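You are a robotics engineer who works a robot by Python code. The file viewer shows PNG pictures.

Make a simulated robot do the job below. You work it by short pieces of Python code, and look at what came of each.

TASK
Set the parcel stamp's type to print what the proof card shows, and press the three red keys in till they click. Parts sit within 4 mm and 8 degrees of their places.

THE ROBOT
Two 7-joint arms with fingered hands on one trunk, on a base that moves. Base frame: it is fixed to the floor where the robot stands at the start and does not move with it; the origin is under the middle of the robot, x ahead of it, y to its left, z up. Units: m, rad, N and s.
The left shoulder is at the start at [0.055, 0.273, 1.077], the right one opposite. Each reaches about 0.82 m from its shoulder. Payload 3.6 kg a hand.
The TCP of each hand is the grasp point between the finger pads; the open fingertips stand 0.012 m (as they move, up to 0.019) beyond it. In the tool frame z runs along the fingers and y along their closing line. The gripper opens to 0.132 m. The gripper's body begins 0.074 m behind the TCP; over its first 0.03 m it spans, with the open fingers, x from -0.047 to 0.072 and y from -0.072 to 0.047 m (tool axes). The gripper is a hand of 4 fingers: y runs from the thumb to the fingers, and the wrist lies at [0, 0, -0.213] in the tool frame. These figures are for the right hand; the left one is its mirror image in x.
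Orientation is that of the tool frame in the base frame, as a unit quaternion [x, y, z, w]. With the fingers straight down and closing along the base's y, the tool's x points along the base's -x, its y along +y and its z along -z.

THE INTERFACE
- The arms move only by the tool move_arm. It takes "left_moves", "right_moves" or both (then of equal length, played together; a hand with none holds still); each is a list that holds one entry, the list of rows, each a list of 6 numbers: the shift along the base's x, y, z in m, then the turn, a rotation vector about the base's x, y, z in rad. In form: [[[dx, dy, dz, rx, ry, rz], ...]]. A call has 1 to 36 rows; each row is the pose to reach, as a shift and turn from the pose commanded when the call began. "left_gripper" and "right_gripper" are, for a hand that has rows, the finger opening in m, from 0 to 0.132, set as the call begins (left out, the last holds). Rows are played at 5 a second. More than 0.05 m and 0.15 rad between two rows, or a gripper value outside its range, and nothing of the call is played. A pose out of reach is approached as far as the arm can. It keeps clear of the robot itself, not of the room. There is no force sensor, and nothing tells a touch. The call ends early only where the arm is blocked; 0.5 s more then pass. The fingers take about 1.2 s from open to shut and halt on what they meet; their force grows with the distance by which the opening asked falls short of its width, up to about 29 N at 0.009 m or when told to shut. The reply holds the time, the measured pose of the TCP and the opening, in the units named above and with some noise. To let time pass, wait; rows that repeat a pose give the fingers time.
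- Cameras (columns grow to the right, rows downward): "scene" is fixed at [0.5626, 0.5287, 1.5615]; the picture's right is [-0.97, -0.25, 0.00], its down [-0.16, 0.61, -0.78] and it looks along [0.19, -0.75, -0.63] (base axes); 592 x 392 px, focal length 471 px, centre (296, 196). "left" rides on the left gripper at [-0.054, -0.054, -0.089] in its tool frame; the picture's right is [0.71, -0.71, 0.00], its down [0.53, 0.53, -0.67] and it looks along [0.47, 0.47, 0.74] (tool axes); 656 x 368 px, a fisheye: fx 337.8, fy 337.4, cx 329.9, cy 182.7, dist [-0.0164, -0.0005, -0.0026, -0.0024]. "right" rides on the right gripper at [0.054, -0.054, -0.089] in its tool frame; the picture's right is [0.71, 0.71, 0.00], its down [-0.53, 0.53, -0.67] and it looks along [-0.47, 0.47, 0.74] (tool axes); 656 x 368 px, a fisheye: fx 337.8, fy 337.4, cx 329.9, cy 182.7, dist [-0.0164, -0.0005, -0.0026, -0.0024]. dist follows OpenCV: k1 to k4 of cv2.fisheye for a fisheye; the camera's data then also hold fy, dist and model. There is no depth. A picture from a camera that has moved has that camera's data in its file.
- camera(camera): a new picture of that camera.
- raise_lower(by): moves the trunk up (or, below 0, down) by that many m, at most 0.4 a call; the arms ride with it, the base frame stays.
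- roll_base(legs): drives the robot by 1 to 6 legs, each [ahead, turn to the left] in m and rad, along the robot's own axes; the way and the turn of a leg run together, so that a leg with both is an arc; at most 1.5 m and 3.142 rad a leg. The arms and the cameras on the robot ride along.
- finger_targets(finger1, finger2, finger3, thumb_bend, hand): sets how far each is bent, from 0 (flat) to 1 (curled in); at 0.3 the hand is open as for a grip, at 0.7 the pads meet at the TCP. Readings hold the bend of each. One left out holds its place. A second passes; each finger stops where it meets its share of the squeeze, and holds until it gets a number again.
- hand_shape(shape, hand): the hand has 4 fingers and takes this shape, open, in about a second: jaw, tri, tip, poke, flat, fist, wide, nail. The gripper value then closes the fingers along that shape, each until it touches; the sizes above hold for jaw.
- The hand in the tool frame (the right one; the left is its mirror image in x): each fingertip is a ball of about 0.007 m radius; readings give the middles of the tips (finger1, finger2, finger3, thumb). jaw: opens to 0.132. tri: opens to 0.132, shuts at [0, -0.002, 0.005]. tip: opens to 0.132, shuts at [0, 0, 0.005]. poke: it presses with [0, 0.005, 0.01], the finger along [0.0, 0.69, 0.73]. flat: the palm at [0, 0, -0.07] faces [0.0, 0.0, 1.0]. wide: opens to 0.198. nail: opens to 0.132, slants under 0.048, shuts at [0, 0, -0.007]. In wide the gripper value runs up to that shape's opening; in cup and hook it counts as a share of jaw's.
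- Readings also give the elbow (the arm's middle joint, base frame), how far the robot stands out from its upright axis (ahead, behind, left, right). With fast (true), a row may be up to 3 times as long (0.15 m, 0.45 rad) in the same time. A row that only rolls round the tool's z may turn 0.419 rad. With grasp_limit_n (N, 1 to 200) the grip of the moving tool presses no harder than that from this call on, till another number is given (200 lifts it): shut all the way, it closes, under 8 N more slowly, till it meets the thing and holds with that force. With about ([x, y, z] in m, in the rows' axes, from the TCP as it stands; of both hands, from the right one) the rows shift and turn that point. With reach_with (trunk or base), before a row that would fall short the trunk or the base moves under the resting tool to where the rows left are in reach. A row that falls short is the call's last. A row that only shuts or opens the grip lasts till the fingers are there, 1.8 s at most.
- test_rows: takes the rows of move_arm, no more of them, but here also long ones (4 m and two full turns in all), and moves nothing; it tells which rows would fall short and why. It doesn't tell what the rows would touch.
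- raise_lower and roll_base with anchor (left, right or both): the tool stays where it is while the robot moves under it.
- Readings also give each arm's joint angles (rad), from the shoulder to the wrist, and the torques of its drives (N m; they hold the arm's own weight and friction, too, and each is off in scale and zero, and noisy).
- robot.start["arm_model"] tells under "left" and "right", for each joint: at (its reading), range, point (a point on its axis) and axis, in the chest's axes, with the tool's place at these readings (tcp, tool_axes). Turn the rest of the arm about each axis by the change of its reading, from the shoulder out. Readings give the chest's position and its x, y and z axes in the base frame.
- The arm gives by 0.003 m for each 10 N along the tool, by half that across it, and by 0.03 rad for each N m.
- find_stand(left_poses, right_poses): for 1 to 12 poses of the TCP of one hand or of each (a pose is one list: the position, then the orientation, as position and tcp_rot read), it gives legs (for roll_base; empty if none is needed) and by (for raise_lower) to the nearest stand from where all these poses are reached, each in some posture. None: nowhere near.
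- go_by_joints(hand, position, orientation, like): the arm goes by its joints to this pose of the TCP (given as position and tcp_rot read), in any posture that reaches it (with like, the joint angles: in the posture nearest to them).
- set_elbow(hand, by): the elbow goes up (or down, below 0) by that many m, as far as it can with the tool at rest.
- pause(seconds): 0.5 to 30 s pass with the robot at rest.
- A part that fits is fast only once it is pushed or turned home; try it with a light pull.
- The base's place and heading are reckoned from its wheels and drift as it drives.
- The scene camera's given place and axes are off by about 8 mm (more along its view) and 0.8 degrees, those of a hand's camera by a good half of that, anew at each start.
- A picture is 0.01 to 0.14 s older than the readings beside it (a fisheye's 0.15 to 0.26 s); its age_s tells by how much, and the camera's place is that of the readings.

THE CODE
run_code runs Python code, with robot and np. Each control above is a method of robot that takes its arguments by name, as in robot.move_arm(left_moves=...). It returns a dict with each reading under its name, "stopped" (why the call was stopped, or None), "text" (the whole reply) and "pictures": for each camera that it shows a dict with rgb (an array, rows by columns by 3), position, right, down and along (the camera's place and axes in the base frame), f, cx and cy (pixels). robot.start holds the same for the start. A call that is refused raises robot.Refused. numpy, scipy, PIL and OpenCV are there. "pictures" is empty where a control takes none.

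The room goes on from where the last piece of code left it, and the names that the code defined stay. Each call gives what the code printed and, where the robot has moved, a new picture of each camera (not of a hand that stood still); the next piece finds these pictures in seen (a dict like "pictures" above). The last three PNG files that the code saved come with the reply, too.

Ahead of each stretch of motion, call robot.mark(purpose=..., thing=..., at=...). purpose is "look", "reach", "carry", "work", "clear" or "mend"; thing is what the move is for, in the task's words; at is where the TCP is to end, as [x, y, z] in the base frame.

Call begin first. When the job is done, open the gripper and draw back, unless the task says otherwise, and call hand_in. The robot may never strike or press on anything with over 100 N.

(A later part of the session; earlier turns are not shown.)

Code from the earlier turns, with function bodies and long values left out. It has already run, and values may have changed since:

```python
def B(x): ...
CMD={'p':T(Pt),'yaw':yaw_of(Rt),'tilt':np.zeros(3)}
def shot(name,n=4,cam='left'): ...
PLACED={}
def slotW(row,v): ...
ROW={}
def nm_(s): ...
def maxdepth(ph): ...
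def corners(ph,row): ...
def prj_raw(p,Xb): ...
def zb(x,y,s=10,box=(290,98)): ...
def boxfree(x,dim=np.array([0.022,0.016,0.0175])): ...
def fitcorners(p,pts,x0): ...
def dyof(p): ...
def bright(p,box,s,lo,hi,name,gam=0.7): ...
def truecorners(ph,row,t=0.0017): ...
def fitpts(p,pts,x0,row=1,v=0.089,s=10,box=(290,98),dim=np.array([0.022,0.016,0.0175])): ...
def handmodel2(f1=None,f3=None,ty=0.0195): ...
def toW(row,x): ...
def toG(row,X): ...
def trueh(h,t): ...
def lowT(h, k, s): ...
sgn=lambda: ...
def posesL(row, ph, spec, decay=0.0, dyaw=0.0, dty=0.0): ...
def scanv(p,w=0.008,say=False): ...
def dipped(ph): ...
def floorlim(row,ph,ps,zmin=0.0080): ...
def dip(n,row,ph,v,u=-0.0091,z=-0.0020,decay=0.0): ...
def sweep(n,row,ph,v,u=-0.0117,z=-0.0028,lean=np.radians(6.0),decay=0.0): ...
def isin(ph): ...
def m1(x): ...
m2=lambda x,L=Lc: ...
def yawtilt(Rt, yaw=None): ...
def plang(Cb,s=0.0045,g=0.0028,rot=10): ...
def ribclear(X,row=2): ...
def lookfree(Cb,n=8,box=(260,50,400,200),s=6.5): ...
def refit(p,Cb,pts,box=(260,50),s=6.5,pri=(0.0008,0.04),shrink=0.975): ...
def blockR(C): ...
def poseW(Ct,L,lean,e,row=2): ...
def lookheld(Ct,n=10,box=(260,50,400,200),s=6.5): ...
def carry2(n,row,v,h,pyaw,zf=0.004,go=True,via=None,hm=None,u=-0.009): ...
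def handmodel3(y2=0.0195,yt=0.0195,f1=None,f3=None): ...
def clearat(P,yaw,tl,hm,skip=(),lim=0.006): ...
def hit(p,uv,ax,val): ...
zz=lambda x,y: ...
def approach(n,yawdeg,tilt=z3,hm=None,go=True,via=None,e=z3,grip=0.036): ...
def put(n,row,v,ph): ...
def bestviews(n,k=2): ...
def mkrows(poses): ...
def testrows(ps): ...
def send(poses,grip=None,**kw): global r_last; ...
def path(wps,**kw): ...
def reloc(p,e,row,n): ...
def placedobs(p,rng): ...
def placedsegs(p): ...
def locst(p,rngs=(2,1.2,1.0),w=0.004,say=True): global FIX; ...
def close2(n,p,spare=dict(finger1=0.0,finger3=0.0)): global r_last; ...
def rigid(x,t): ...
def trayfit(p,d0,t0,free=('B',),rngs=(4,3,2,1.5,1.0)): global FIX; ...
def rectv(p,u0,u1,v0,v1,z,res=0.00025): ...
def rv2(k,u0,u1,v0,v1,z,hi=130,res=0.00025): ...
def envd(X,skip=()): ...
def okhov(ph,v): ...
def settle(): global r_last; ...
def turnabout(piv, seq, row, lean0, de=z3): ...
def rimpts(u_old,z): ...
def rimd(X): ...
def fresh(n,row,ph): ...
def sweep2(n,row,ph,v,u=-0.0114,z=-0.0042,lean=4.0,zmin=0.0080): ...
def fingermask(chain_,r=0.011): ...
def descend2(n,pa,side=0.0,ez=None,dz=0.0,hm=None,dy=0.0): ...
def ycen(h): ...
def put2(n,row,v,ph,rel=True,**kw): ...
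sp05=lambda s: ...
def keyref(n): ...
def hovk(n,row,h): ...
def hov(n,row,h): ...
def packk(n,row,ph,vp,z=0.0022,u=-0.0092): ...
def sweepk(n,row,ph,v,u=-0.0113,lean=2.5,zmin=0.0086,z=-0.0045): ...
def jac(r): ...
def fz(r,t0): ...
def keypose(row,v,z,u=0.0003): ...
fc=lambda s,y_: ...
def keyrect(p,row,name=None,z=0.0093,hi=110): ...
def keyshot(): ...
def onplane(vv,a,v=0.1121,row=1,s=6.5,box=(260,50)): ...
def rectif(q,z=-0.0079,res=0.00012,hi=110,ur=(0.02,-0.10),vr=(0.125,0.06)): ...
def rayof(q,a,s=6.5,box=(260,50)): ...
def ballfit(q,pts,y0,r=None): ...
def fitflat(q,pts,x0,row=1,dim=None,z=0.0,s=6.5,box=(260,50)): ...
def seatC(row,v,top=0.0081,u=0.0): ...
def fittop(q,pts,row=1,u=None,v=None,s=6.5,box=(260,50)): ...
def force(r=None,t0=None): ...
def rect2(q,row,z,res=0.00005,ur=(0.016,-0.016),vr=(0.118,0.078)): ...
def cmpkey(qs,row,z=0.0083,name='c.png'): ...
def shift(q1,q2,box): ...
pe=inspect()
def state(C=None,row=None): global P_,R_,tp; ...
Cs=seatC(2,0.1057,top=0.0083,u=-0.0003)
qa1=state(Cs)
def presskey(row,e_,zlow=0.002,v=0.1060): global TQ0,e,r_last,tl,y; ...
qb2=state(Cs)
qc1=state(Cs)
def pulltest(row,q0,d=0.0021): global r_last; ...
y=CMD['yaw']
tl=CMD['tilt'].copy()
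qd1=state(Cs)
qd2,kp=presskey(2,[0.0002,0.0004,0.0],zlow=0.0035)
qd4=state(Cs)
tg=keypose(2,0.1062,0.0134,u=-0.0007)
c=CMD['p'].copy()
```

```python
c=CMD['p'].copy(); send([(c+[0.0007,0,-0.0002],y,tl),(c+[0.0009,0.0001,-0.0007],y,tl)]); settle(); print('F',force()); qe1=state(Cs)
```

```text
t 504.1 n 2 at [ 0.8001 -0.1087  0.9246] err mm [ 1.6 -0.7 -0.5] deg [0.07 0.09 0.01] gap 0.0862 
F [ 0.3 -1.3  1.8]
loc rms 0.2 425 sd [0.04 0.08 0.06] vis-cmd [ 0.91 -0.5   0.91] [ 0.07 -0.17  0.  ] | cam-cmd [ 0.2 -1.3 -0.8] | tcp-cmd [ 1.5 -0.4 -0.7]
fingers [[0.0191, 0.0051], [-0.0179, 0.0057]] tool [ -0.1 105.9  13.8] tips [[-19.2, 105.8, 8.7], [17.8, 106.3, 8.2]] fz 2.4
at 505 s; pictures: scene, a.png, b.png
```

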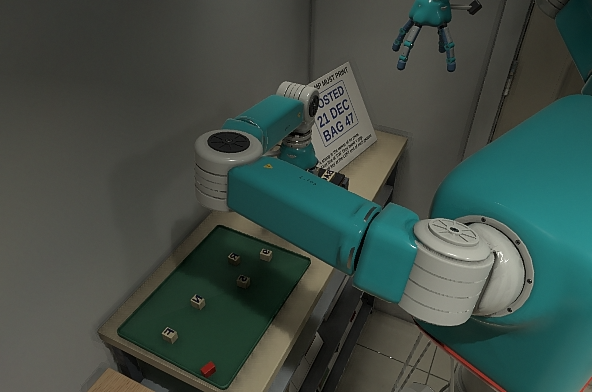

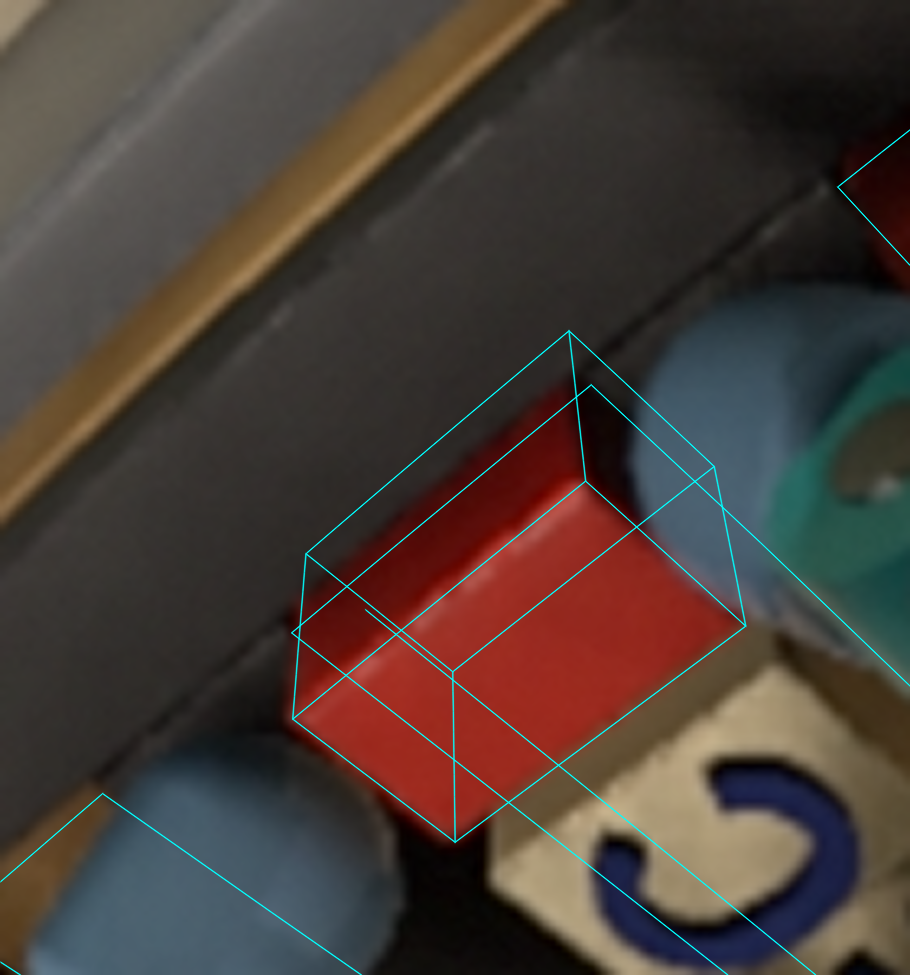

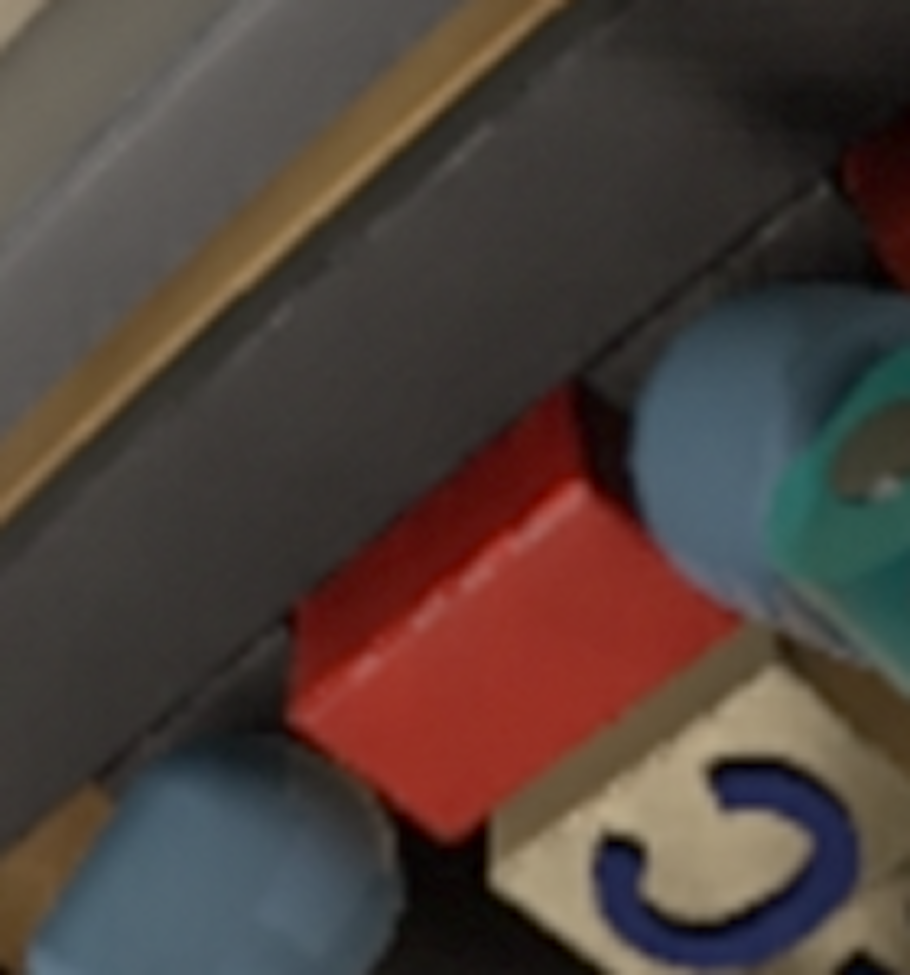

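```python
r_last=robot.finger_targets(hand='left',finger2=0.650,thumb_bend=0.655); print('F',force()); qe2=state(Cs); cmpkey([qe1,qe2],2)
print('thumb',shift(qe1,qe2,(378,108,412,142)),'f2',shift(qe1,qe2,(252,200,285,230)))
```

```text
F [ 4.3 -1.8  1. ]
loc rms 0.18 426 sd [0.04 0.09 0.07] vis-cmd [3.37 0.13 1.45] [ 0.09 -0.11 -0.01] | cam-cmd [3.1 0.3 0.5] | tcp-cmd [ 3.7 -1.   0.7]
fingers [[0.0199, 0.0047], [-0.0112, 0.0024]] tool [  2.4 106.5  14.3] tips [[-17.5, 106.8, 9.6], [13.6, 106.0, 12.0]] fz 3.1
thumb [-0.07 -9.98] f2 [ 1.63 -1.94]
at 506 s; pictures: scene, a.png, b.png, c.png
```

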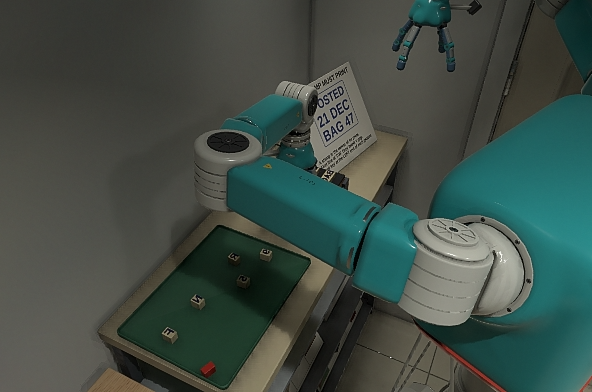

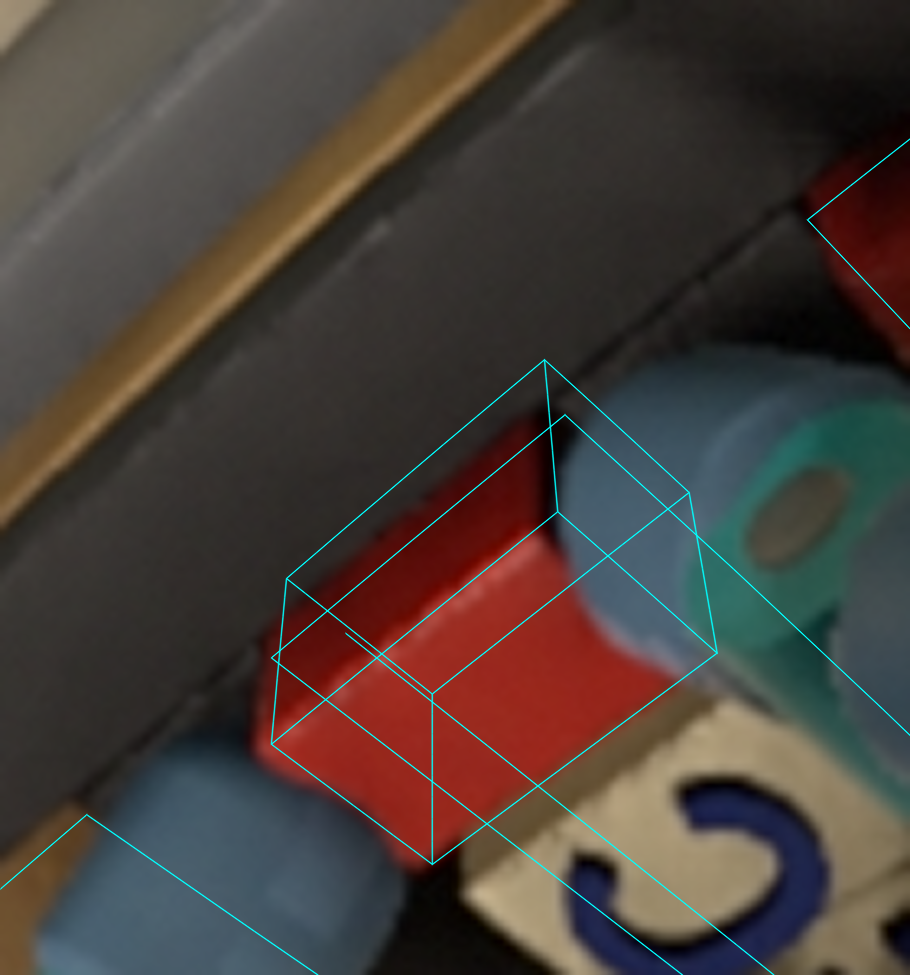

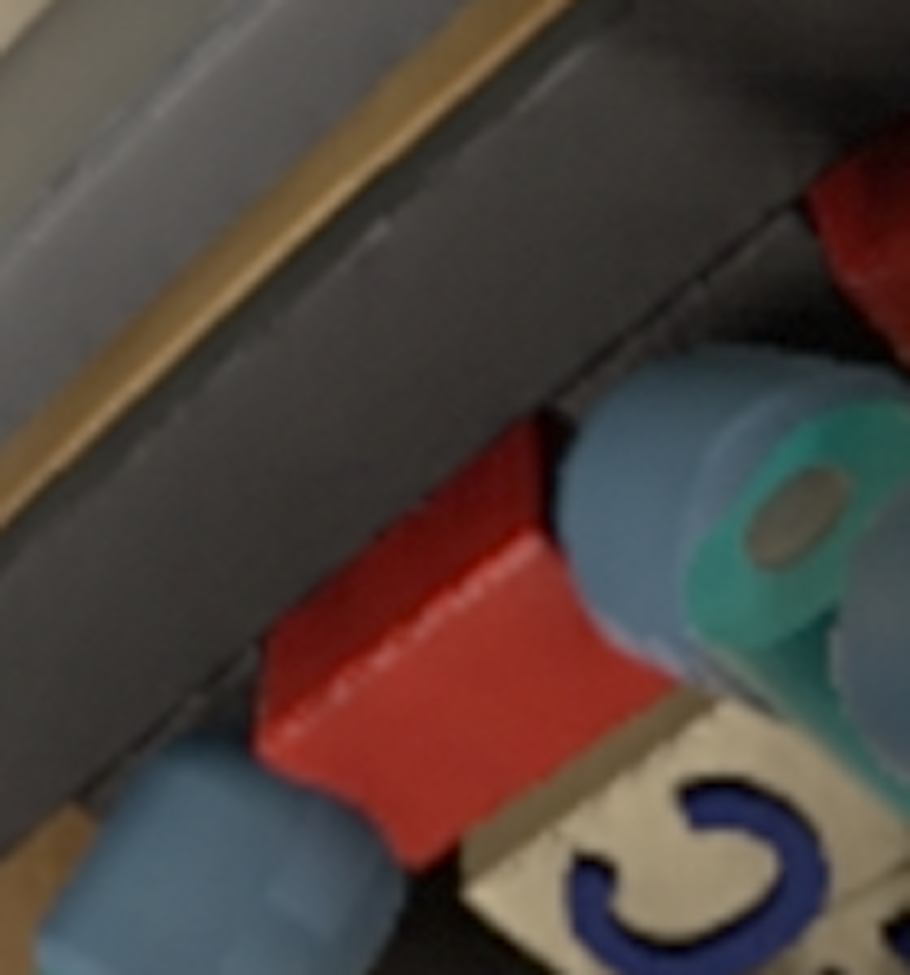

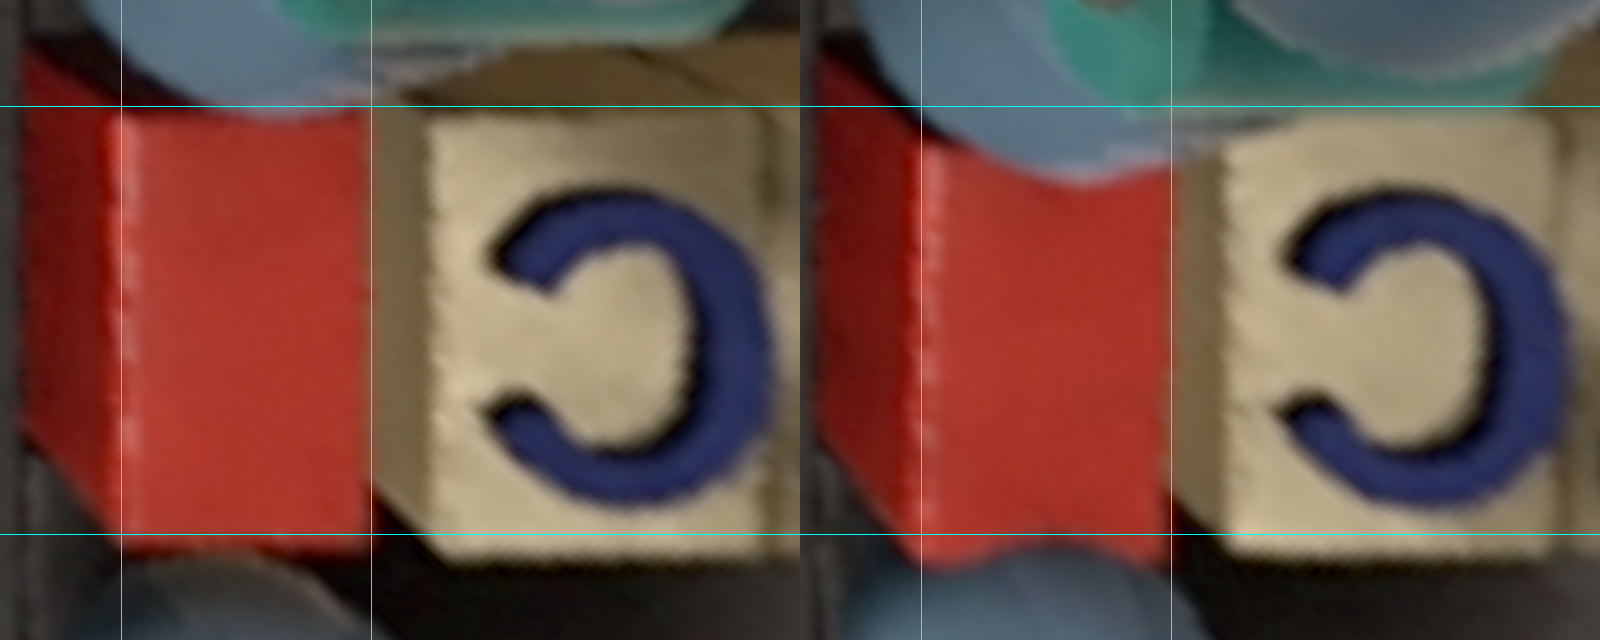

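```python
r_last=robot.finger_targets(hand='left',finger2=0.624,thumb_bend=0.630); print('F',force()); qe3=state(Cs); cmpkey([qe1,qe3,qa1,qe2],2)
```

```text
F [ 3.  -1.   0.6]
loc rms 0.19 409 sd [0.04 0.09 0.06] vis-cmd [ 3.52 -0.05  0.57] [ 0.1  -0.07 -0.02] | cam-cmd [ 1.9 -1.2  0.4] | tcp-cmd [ 1.2 -0.6 -0.6]
fingers [[0.0227, 0.0047], [-0.0096, -0.0035]] tool [  2.5 106.4  13.5] tips [[-20.2, 107.2, 8.7], [12.1, 105.6, 17.0]] fz 1.9
at 507 s; pictures: scene, a.png, b.png, c.png
```

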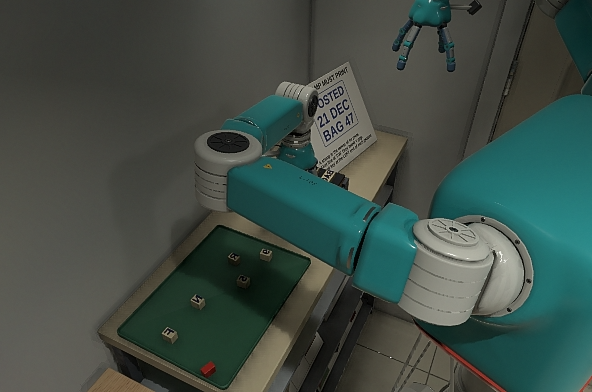

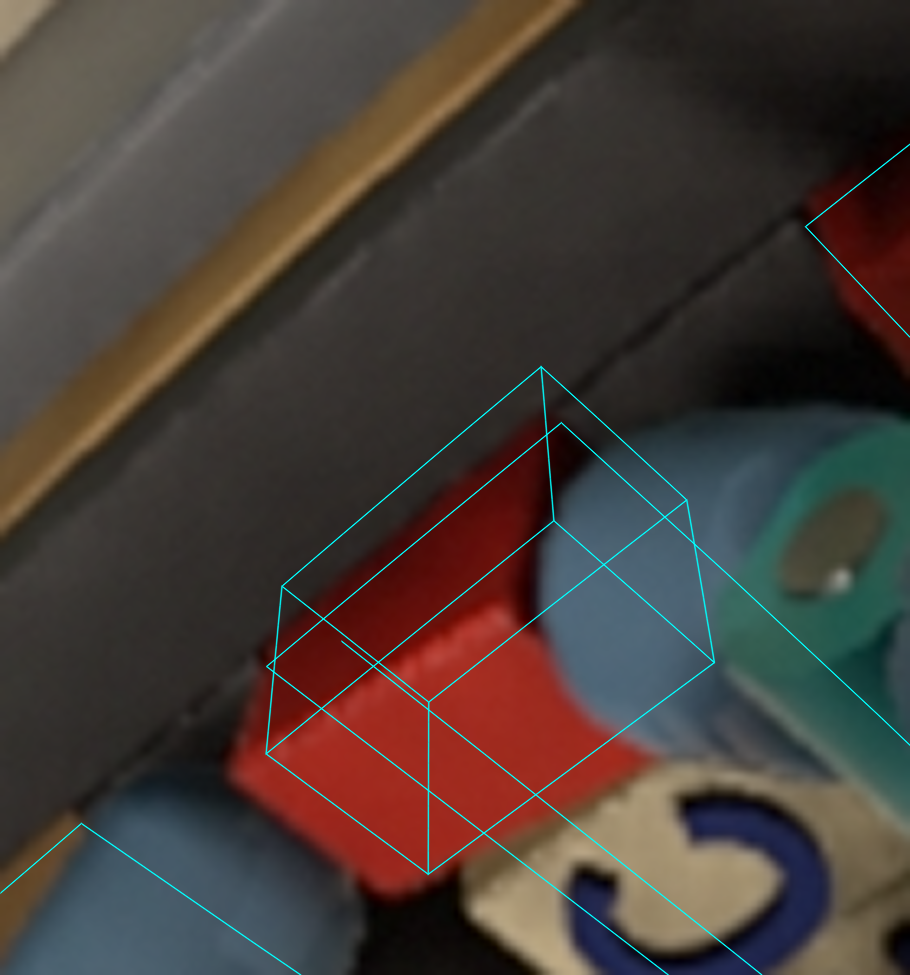

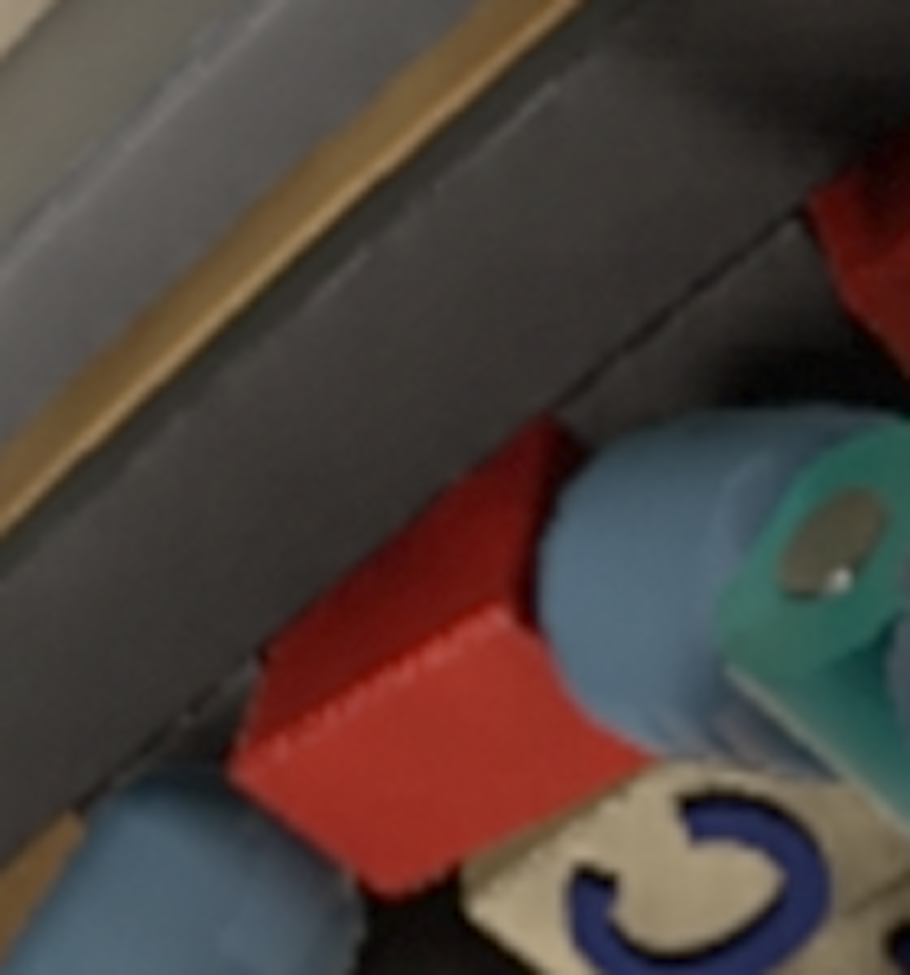

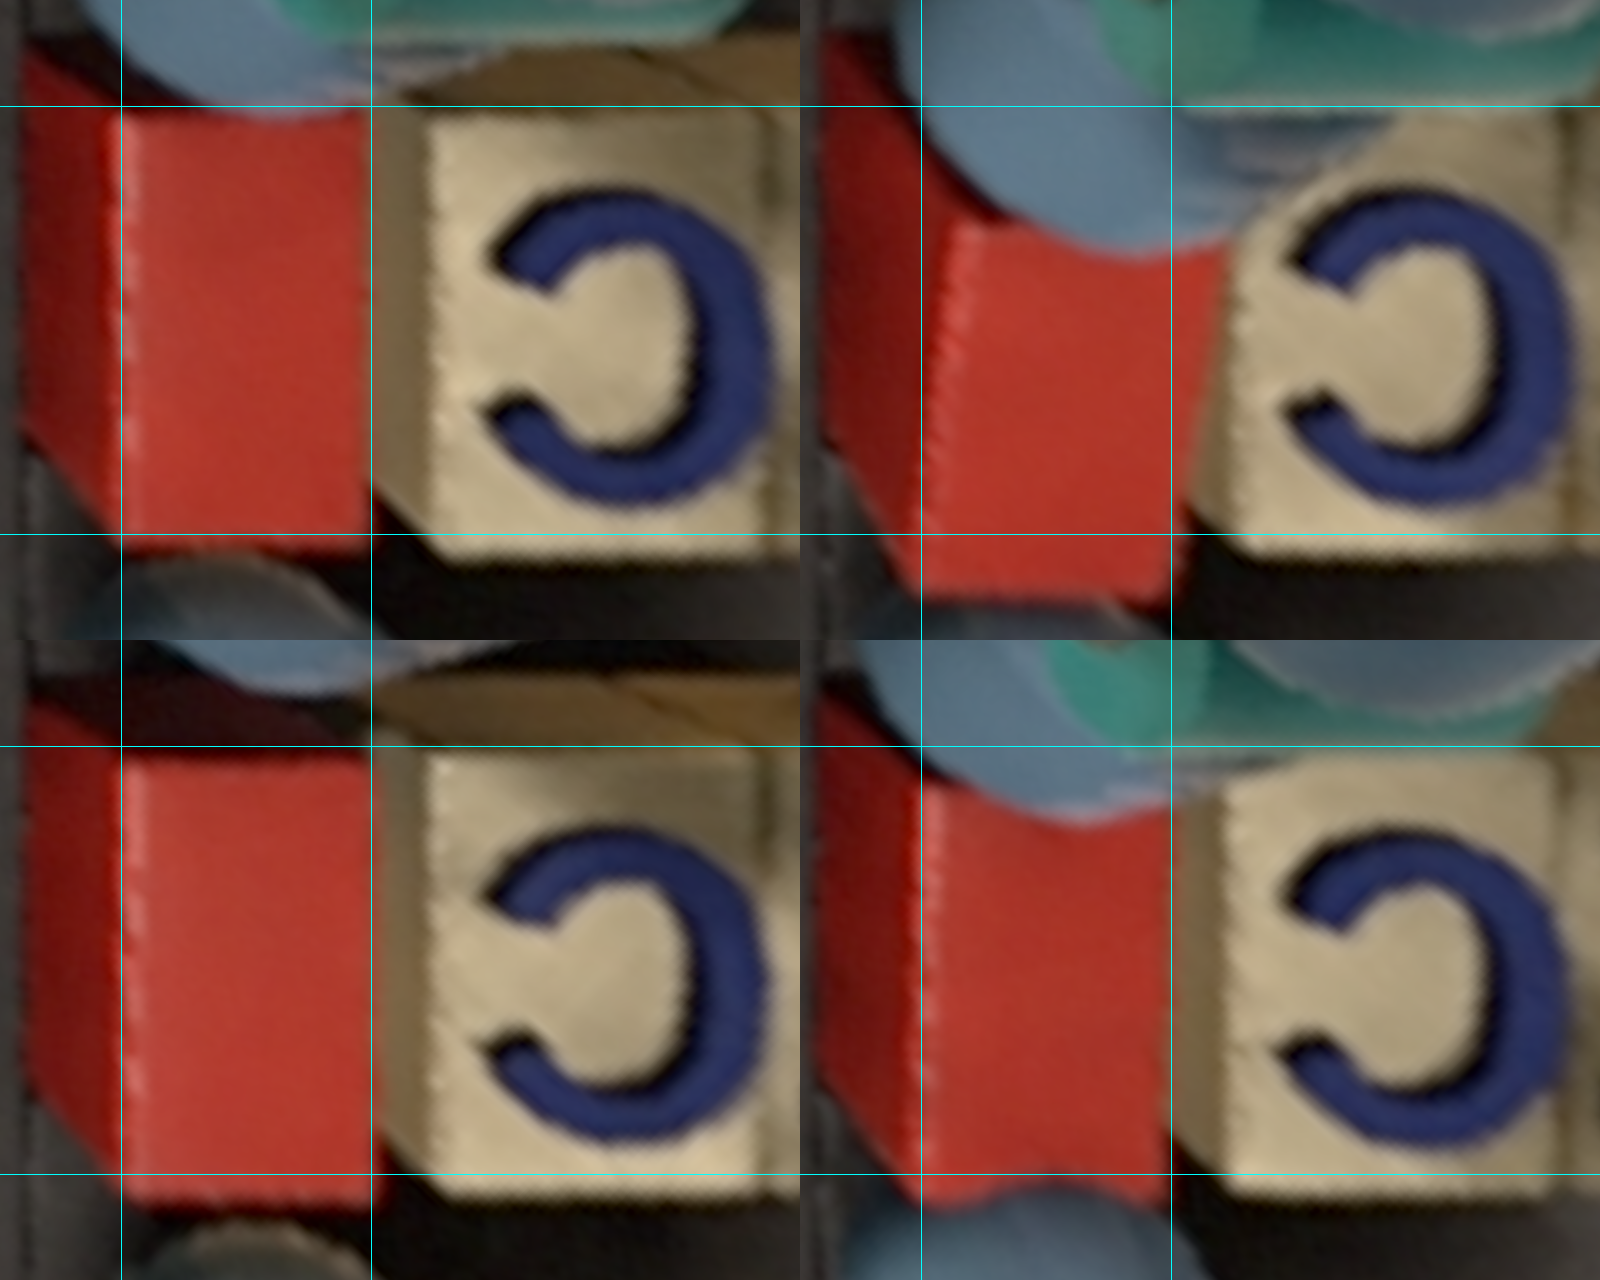

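```python
PLACED.pop('k2',None); p=qe3
for q in (qe1,qe2,qe3): print(q['read']['left_bend'],q['read']['left_fingertips'][1],q['read']['left_fingertips'][3])
for a in [(226,770),(507,600),(548,415),(270,655)]: print(a,onplane(p,a,0.1126,2),onplane(p,a,0.1120,2))
Ck=fitpts(p,{0:(395,902),1:(225,770),2:(507,600),3:(664,762)},[0,0,-0.005,0,-0.30,0],row=2,v=0.1057,s=6.5,box=(260,50),dim=np.array([0.0214,0.0125,0.016]))
p2=shot(nm_('Z'),6); bright(p2,(200,0,560,260),3,0,130,'c.png')
```

```text
[0.0, 0.63, 0.0, 0.63] [0.0001, 0.0191, 0.0051] [-0.0004, -0.0179, 0.0057]
[0.0, 0.62, 0.0, 0.64] [-0.0003, 0.0199, 0.0047] [0.0005, -0.0112, 0.0024]
[0.0, 0.61, 0.0, 0.62] [-0.0008, 0.0227, 0.0047] [0.0007, -0.0096, -0.0035]
(226, 770) [-13.6   8.1] [-14.4   6.9]
(507, 600) [ 7.6 13.2] [ 7.1 12. ]
(548, 415) [11.2 -0.5] [10.7 -1.8]
(270, 655) [-10.6   0.3] [-11.4  -1. ]
[ 0.76 -1.   -4.23] [ -5.9179 -13.9141  -0.211 ] [-0.91  0.2   0.78 -0.19 -0.64  0.29  0.77 -0.3 ]
[[-13.5 100.    9.3]
 [-13.4 112.4   8. ]
 [  7.4 112.7  13.2]
 [  7.2 100.2  14.4]
 [ -9.7  98.4  -6.2]
 [ -9.5 110.8  -7.4]
 [ 11.2 111.   -2.3]
 [ 11.1  98.6  -1. ]]
tool [  2.52 106.35  13.47]
tips [[-20.2 107.2   8.7]
 [ 12.1 105.6  17. ]]
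at 507 s; pictures: c.png
```

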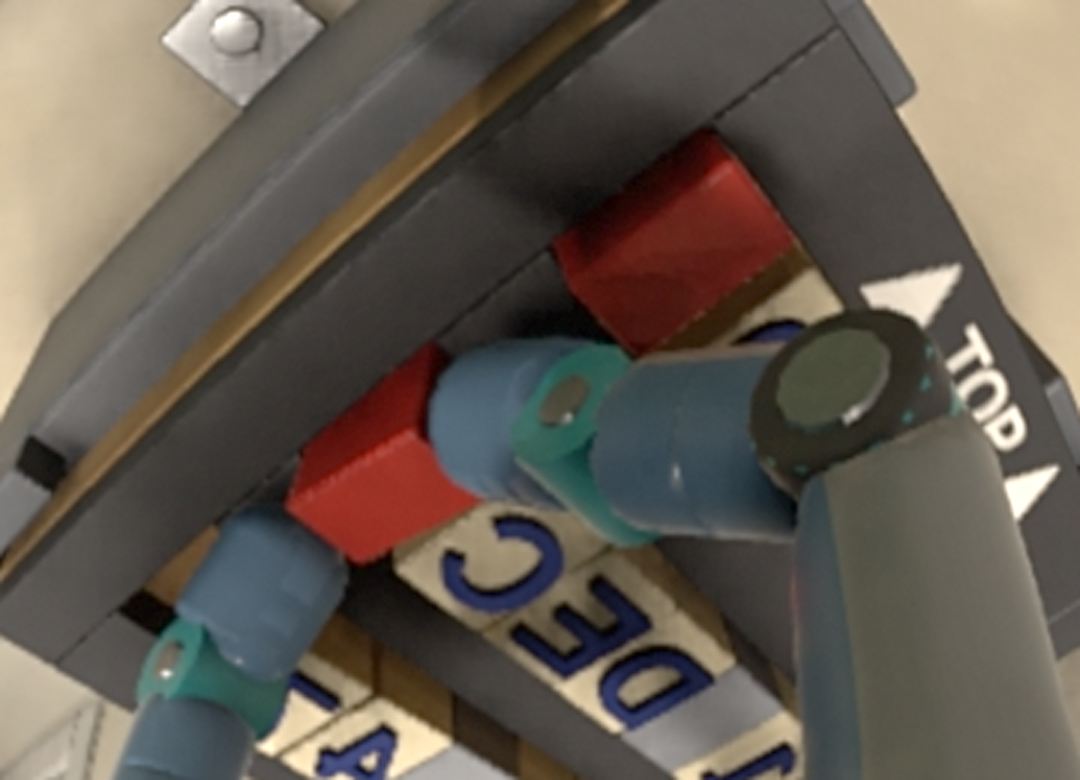

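```python
robot.mark(purpose='mend',thing='red key',at=[float(x) for x in B(CMD['p'])])
r_last=robot.finger_targets(hand='left',thumb_bend=0.612); print('F',force(),r_last['left_bend']); qe4=state(Cs); cmpkey([qe1,qe4],2)
```

```text
F [ 6.1 -2.2  2.2] [0.0, 0.6, 0.0, 0.66]
loc rms 0.19 408 sd [0.04 0.09 0.07] vis-cmd [ 3.37 -0.14  0.82] [ 0.11 -0.22 -0.04] | cam-cmd [ 5.  -1.3  1.9] | tcp-cmd [ 3.4 -1.1  1.4]
fingers [[0.0235, 0.0063], [-0.0086, 0.0005]] tool [  2.4 106.3  13.7] tips [[-21.1, 106.5, 7.3], [11.0, 106.8, 13.3]] fz 4.9
at 508 s; pictures: scene, a.png, b.png, c.png
```

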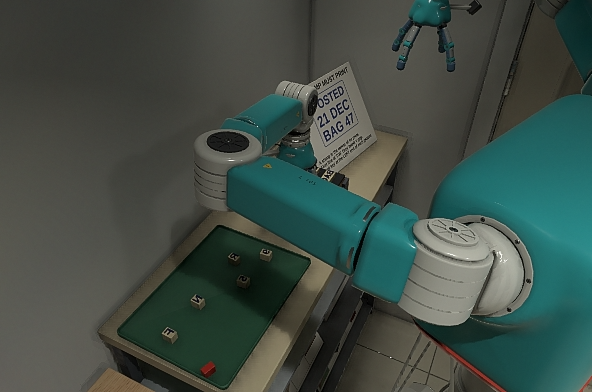

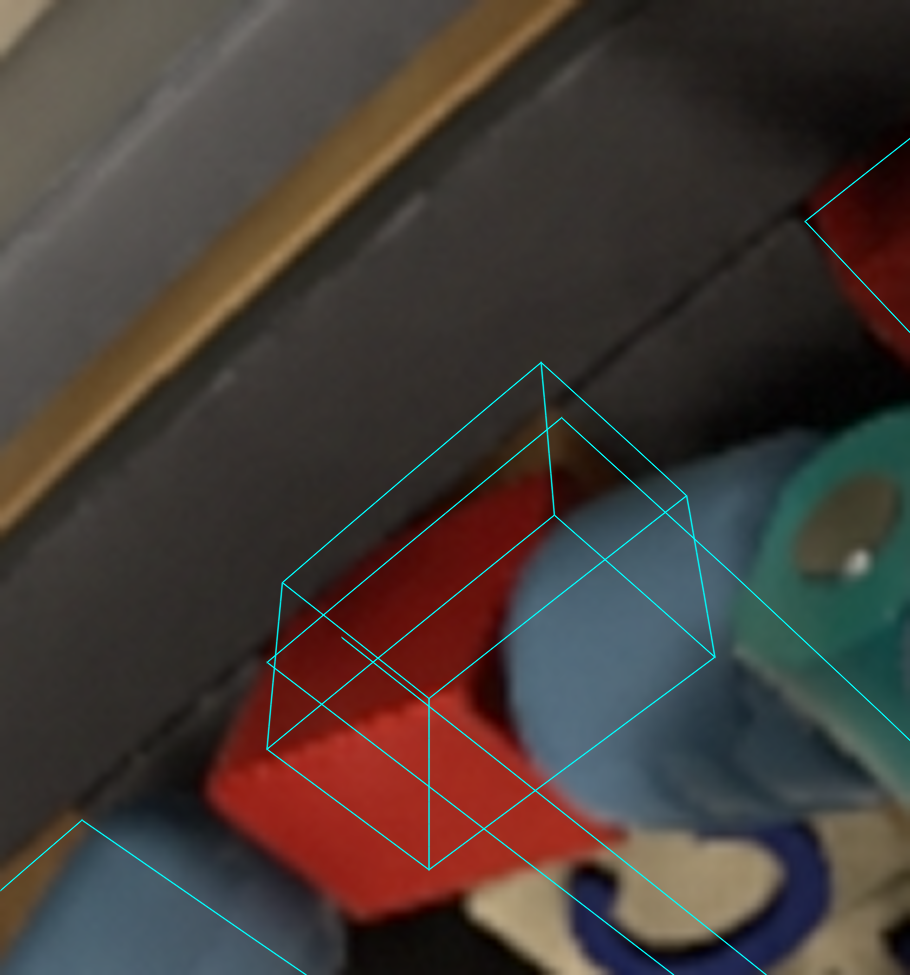

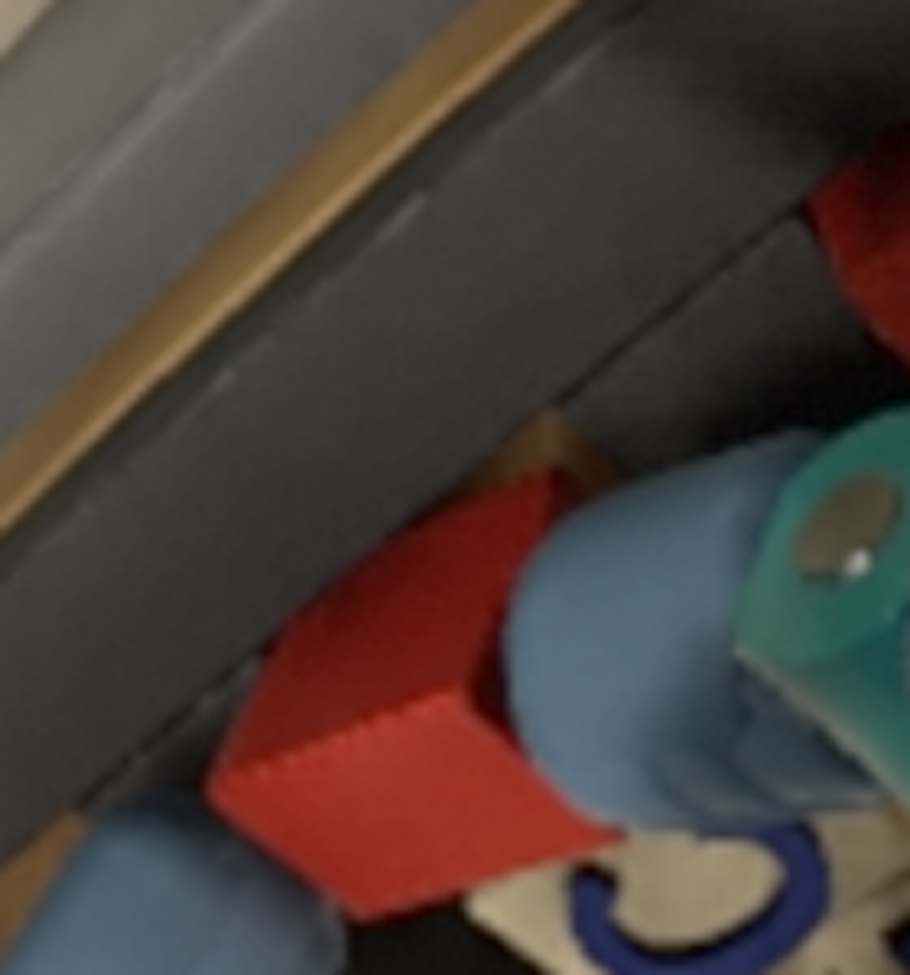

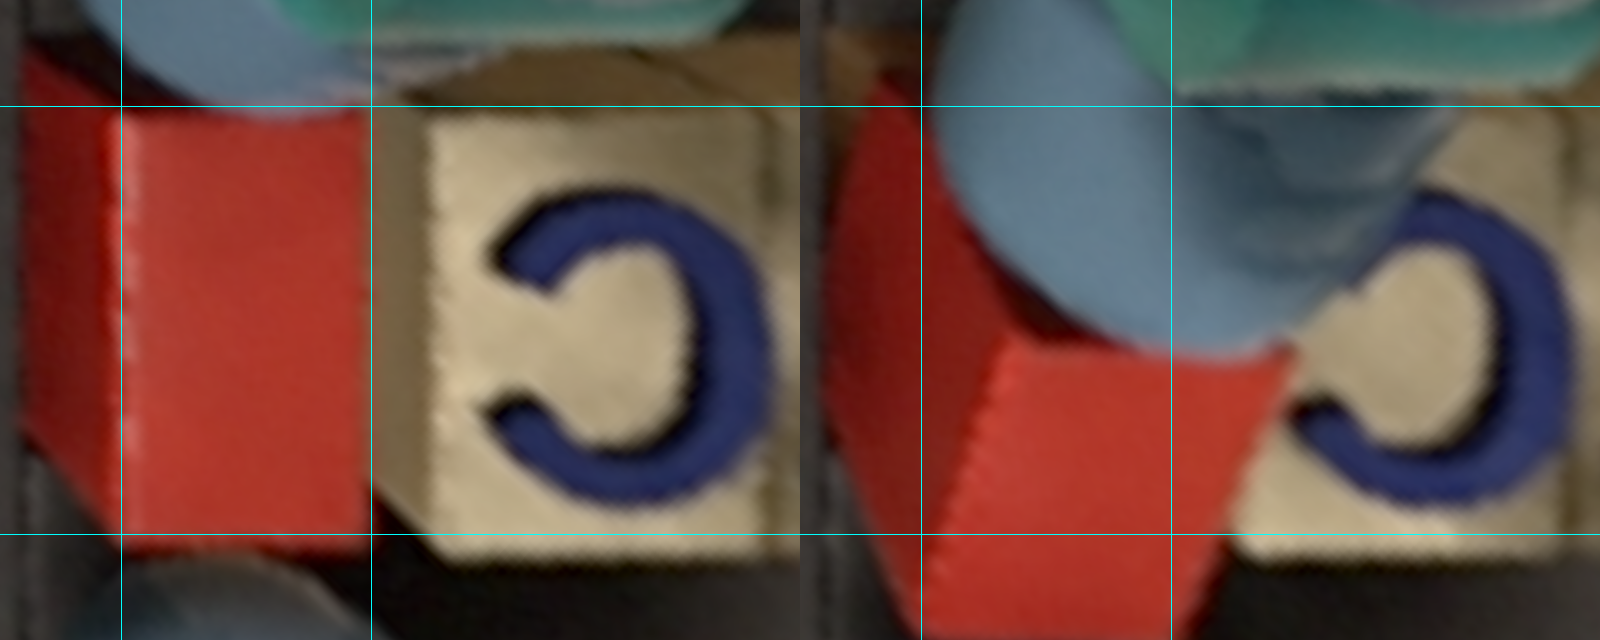

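```python
settle(); print('F',force(),r_last['left_bend'],r_last['left_shape']); p=state(Cs)
Ck=fitpts(qe4,{0:(361,923),1:(204,790),2:(458,688),3:(630,835),6:(553,467)},[0,0,-0.005,0,-0.45,0],row=2,v=0.1057,s=6.5,box=(260,50),dim=np.array([0.0214,0.0125,0.016]))
bright(p,(200,0,560,260),3,0,130,'c.png')
```

```text
F [ 0.4 -0.3  1.2] [0.0, 0.63, 0.0, 0.57] fingers
loc rms 0.24 380 sd [0.04 0.08 0.06] vis-cmd [ 1.21 -0.6   0.14] [ 0.17 -0.01 -0.1 ] | cam-cmd [-0.2 -0.7 -1.5] | tcp-cmd [ 0.7  0.5 -0.3]
fingers [[0.0196, 0.0048], [-0.0191, -0.0017]] tool [  0.2 105.8  13. ] tips [[-19.4, 105.5, 8.2], [19.3, 105.4, 14.7]] fz 1.5
[-0.19 -0.99 -2.26] [ -3.5122 -22.9746  -1.1072] [ 0.01 -0.31  0.1   0.62  0.33 -0.19 -0.63  0.24  0.19 -0.37]
[[-16.4  99.5   8.6]
 [-16.1 112.    7.9]
 [  3.6 111.9  16.3]
 [  3.3  99.4  17. ]
 [-10.2  98.5  -6.1]
 [ -9.9 111.   -6.8]
 [  9.8 110.9   1.6]
 [  9.5  98.4   2.3]]
tool [  2.37 106.27  13.72]
tips [[-21.1 106.5   7.3]
 [ 11.  106.8  13.3]]
at 509 s; pictures: scene, left, a.png, b.png, c.png
```

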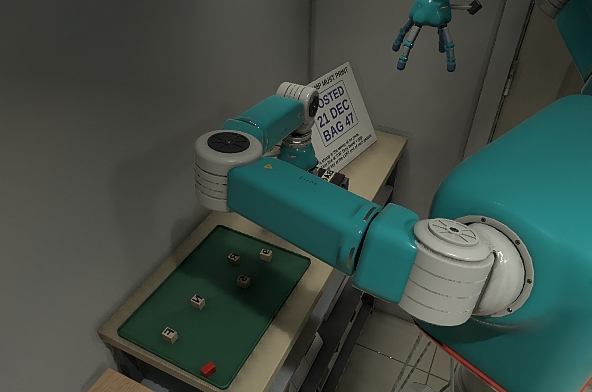

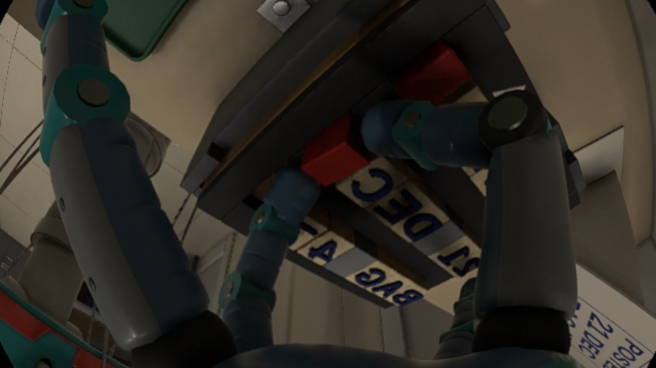

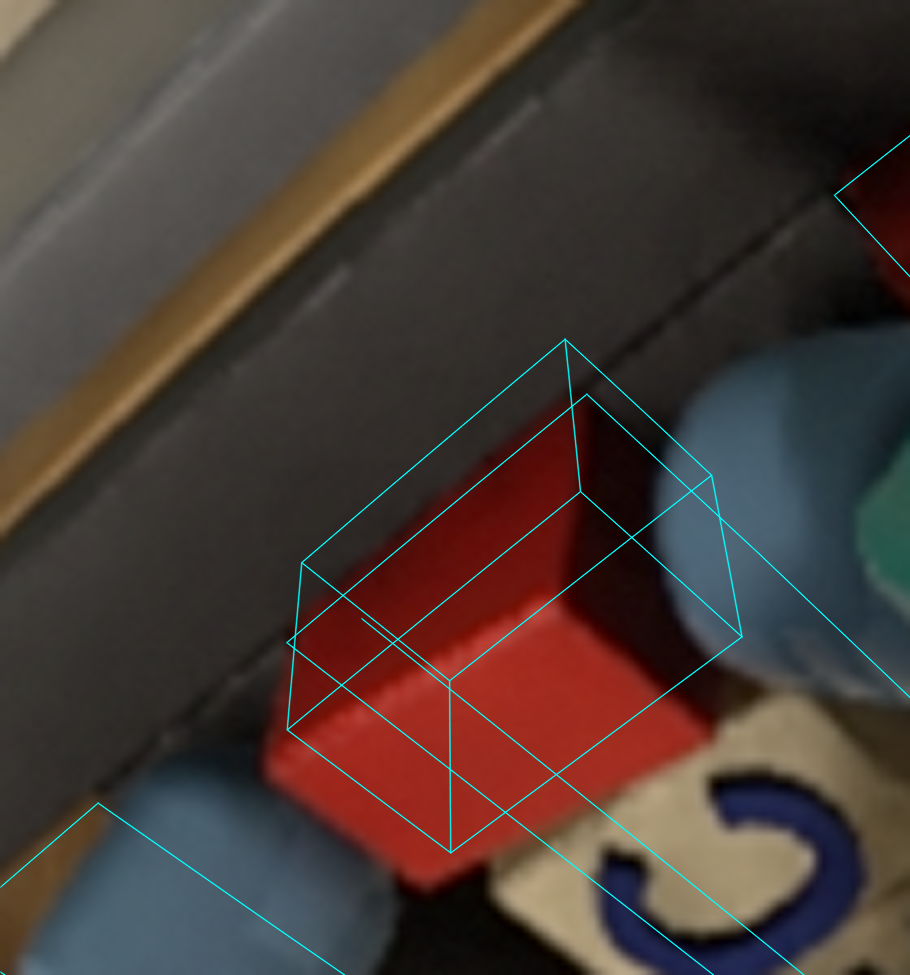

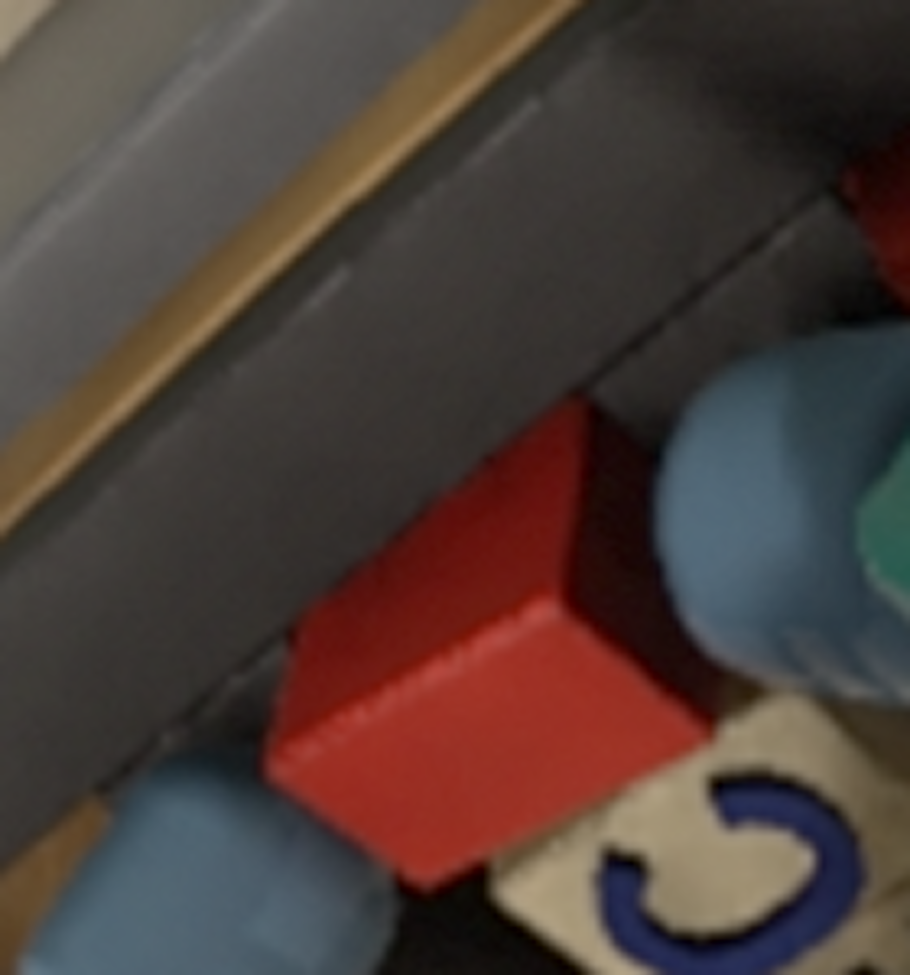

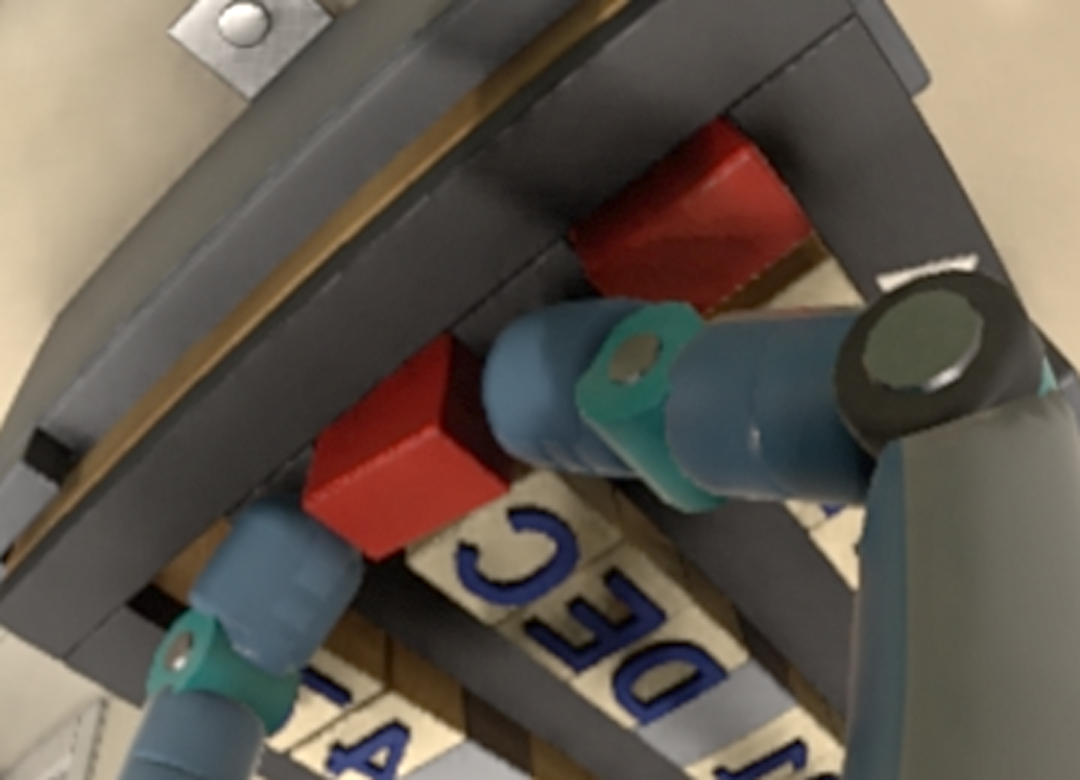

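```python
for a in [(262,772),(555,597),(585,396),(298,622)]: print(a,onplane(p,a,0.1126,2),onplane(p,a,0.1120,2))
Ck=fitpts(p,{0:(425,893),1:(261,772),2:(555,597),3:(717,738)},[0,0,-0.005,0,-0.30,0],row=2,v=0.1057,s=6.5,box=(260,50),dim=np.array([0.0214,0.0125,0.016]))
print(r_last['text'])
```

```text
(262, 772) [-12.   11.6] [-12.7  10.5]
(555, 597) [ 8.8 16.6] [ 8.3 15.5]
(585, 396) [11.9  1.4] [11.4  0. ]
(298, 622) [-10.   0.] [-10.8  -1.3]
[-0.   -0.57 -4.41] [  0.8464 -11.2559  -0.9527] [-0.18 -0.13  0.16  0.14 -0.11 -0.11  0.13  0.1 ]
[[-13.7  98.8   9.1]
 [-13.5 111.3   9.3]
 [  7.4 111.   13.5]
 [  7.3  98.5  13.3]
 [-10.6  99.   -6.6]
 [-10.4 111.5  -6.4]
 [ 10.6 111.2  -2.2]
 [ 10.4  98.7  -2.4]]
tool [  0.22 105.8   13.04]
tips [[-19.4 105.5   8.2]
 [ 19.3 105.4  14.7]]
t: 509.0
left_position: [0.7631, -0.2607, 0.9248]
left_tcp_rot: [-0.634, 0.774, 0.001, 0.0]
left_finger_gap: 0.0851
left_shape: fingers
left_bend: [0.0, 0.63, 0.0, 0.57]
left_fingertips: [[-0.0981, 0.0005, -0.0114], [0.0003, 0.0196, 0.0048], [0.0985, 0.0005, -0.0116], [0.0004, -0.0191, -0.0017]]
left_joint angles: [1.539, 0.644, -1.393, 1.515, -1.52, 1.449, 1.566]
left_joint torques: [15.7, 5.1, 5.62, 0.08, -0.17, -0.28, -0.16]
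left_elbow: [0.787, 0.0241, 1.1711]
right_position: [0.5429, -0.5108, 1.1566]
right_tcp_rot: [0.293, 0.956, -0.001, -0.001]
right_finger_gap: 0.1319
right_shape: jaw
right_bend: [0.3, 0.3, 0.3, 0.3]
right_fingertips: [[0.0718, -0.0002, 0.0051], [0.0, 0.0717, 0.0058], [-0.0726, -0.0003, 0.0047], [0.0008, -0.0732, 0.0043]]
right_joint angles: [1.836, 1.094, -1.227, 1.648, 1.979, -1.812, -0.557]
right_joint torques: [14.67, 2.68, 3.72, -2.93, 0.1, -0.2, 0.04]
right_elbow: [0.2774, -0.5984, 1.2881]
trunk travel left (down, up): [-0.421, 0.254]
robot x, y, heading: [0.3005, -0.0724, -0.596]
stands out: [0.55, 0.254, 0.419, 0.514]
chest position: [0.3062, -0.0751, 1.1435]
chest axes: [[0.828, -0.5598, -0.0307], [0.5601, 0.8284, 0.0001], [0.0254, -0.0173, 0.9995]]
at 509 s; pictures: none, as the robot has not moved
```

```python
c=CMD['p'].copy(); e=np.array([0.0010,-0.0002,0.0002]); tg=keypose(2,0.1058,0.029,u=-0.0022)
robot.mark(purpose='mend',thing='red key',at=[float(x) for x in B(tg)])
send([(c+(tg-c)*np.array([a,a,b]),y,tl) for a,b in [(0.3,0.2),(0.6,0.55),(0.95,0.9),(1,1)]]); settle(); print(r_last['left_bend']); p=state(Ck)
cmpkey([pe,p],1)
```

```text
t 510.5 n 4 at [ 0.796  -0.1101  0.9394] err mm [-0.3 -1.7 -1.6] deg [0.   0.   0.01] gap 0.0863 
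[0.0, 0.62, 0.0, 0.61]
loc rms 0.19 448 sd [0.05 0.08 0.07] vis-cmd [ 1.13 -0.14  0.12] [ 0.11 -0.11 -0.19] | cam-cmd [ 1.  -1.3 -0.9] | tcp-cmd [-0.1 -1.6 -1.5]
fingers [[0.02, 0.0058], [-0.021, 0.0053]] tool [ -2.1 105.9  28.9] tips [[-22.1, 105.6, 23.1], [18.9, 106.2, 23.7]] fz -0.6
at 511 s; pictures: scene, left, a.png, b.png, c.png
```

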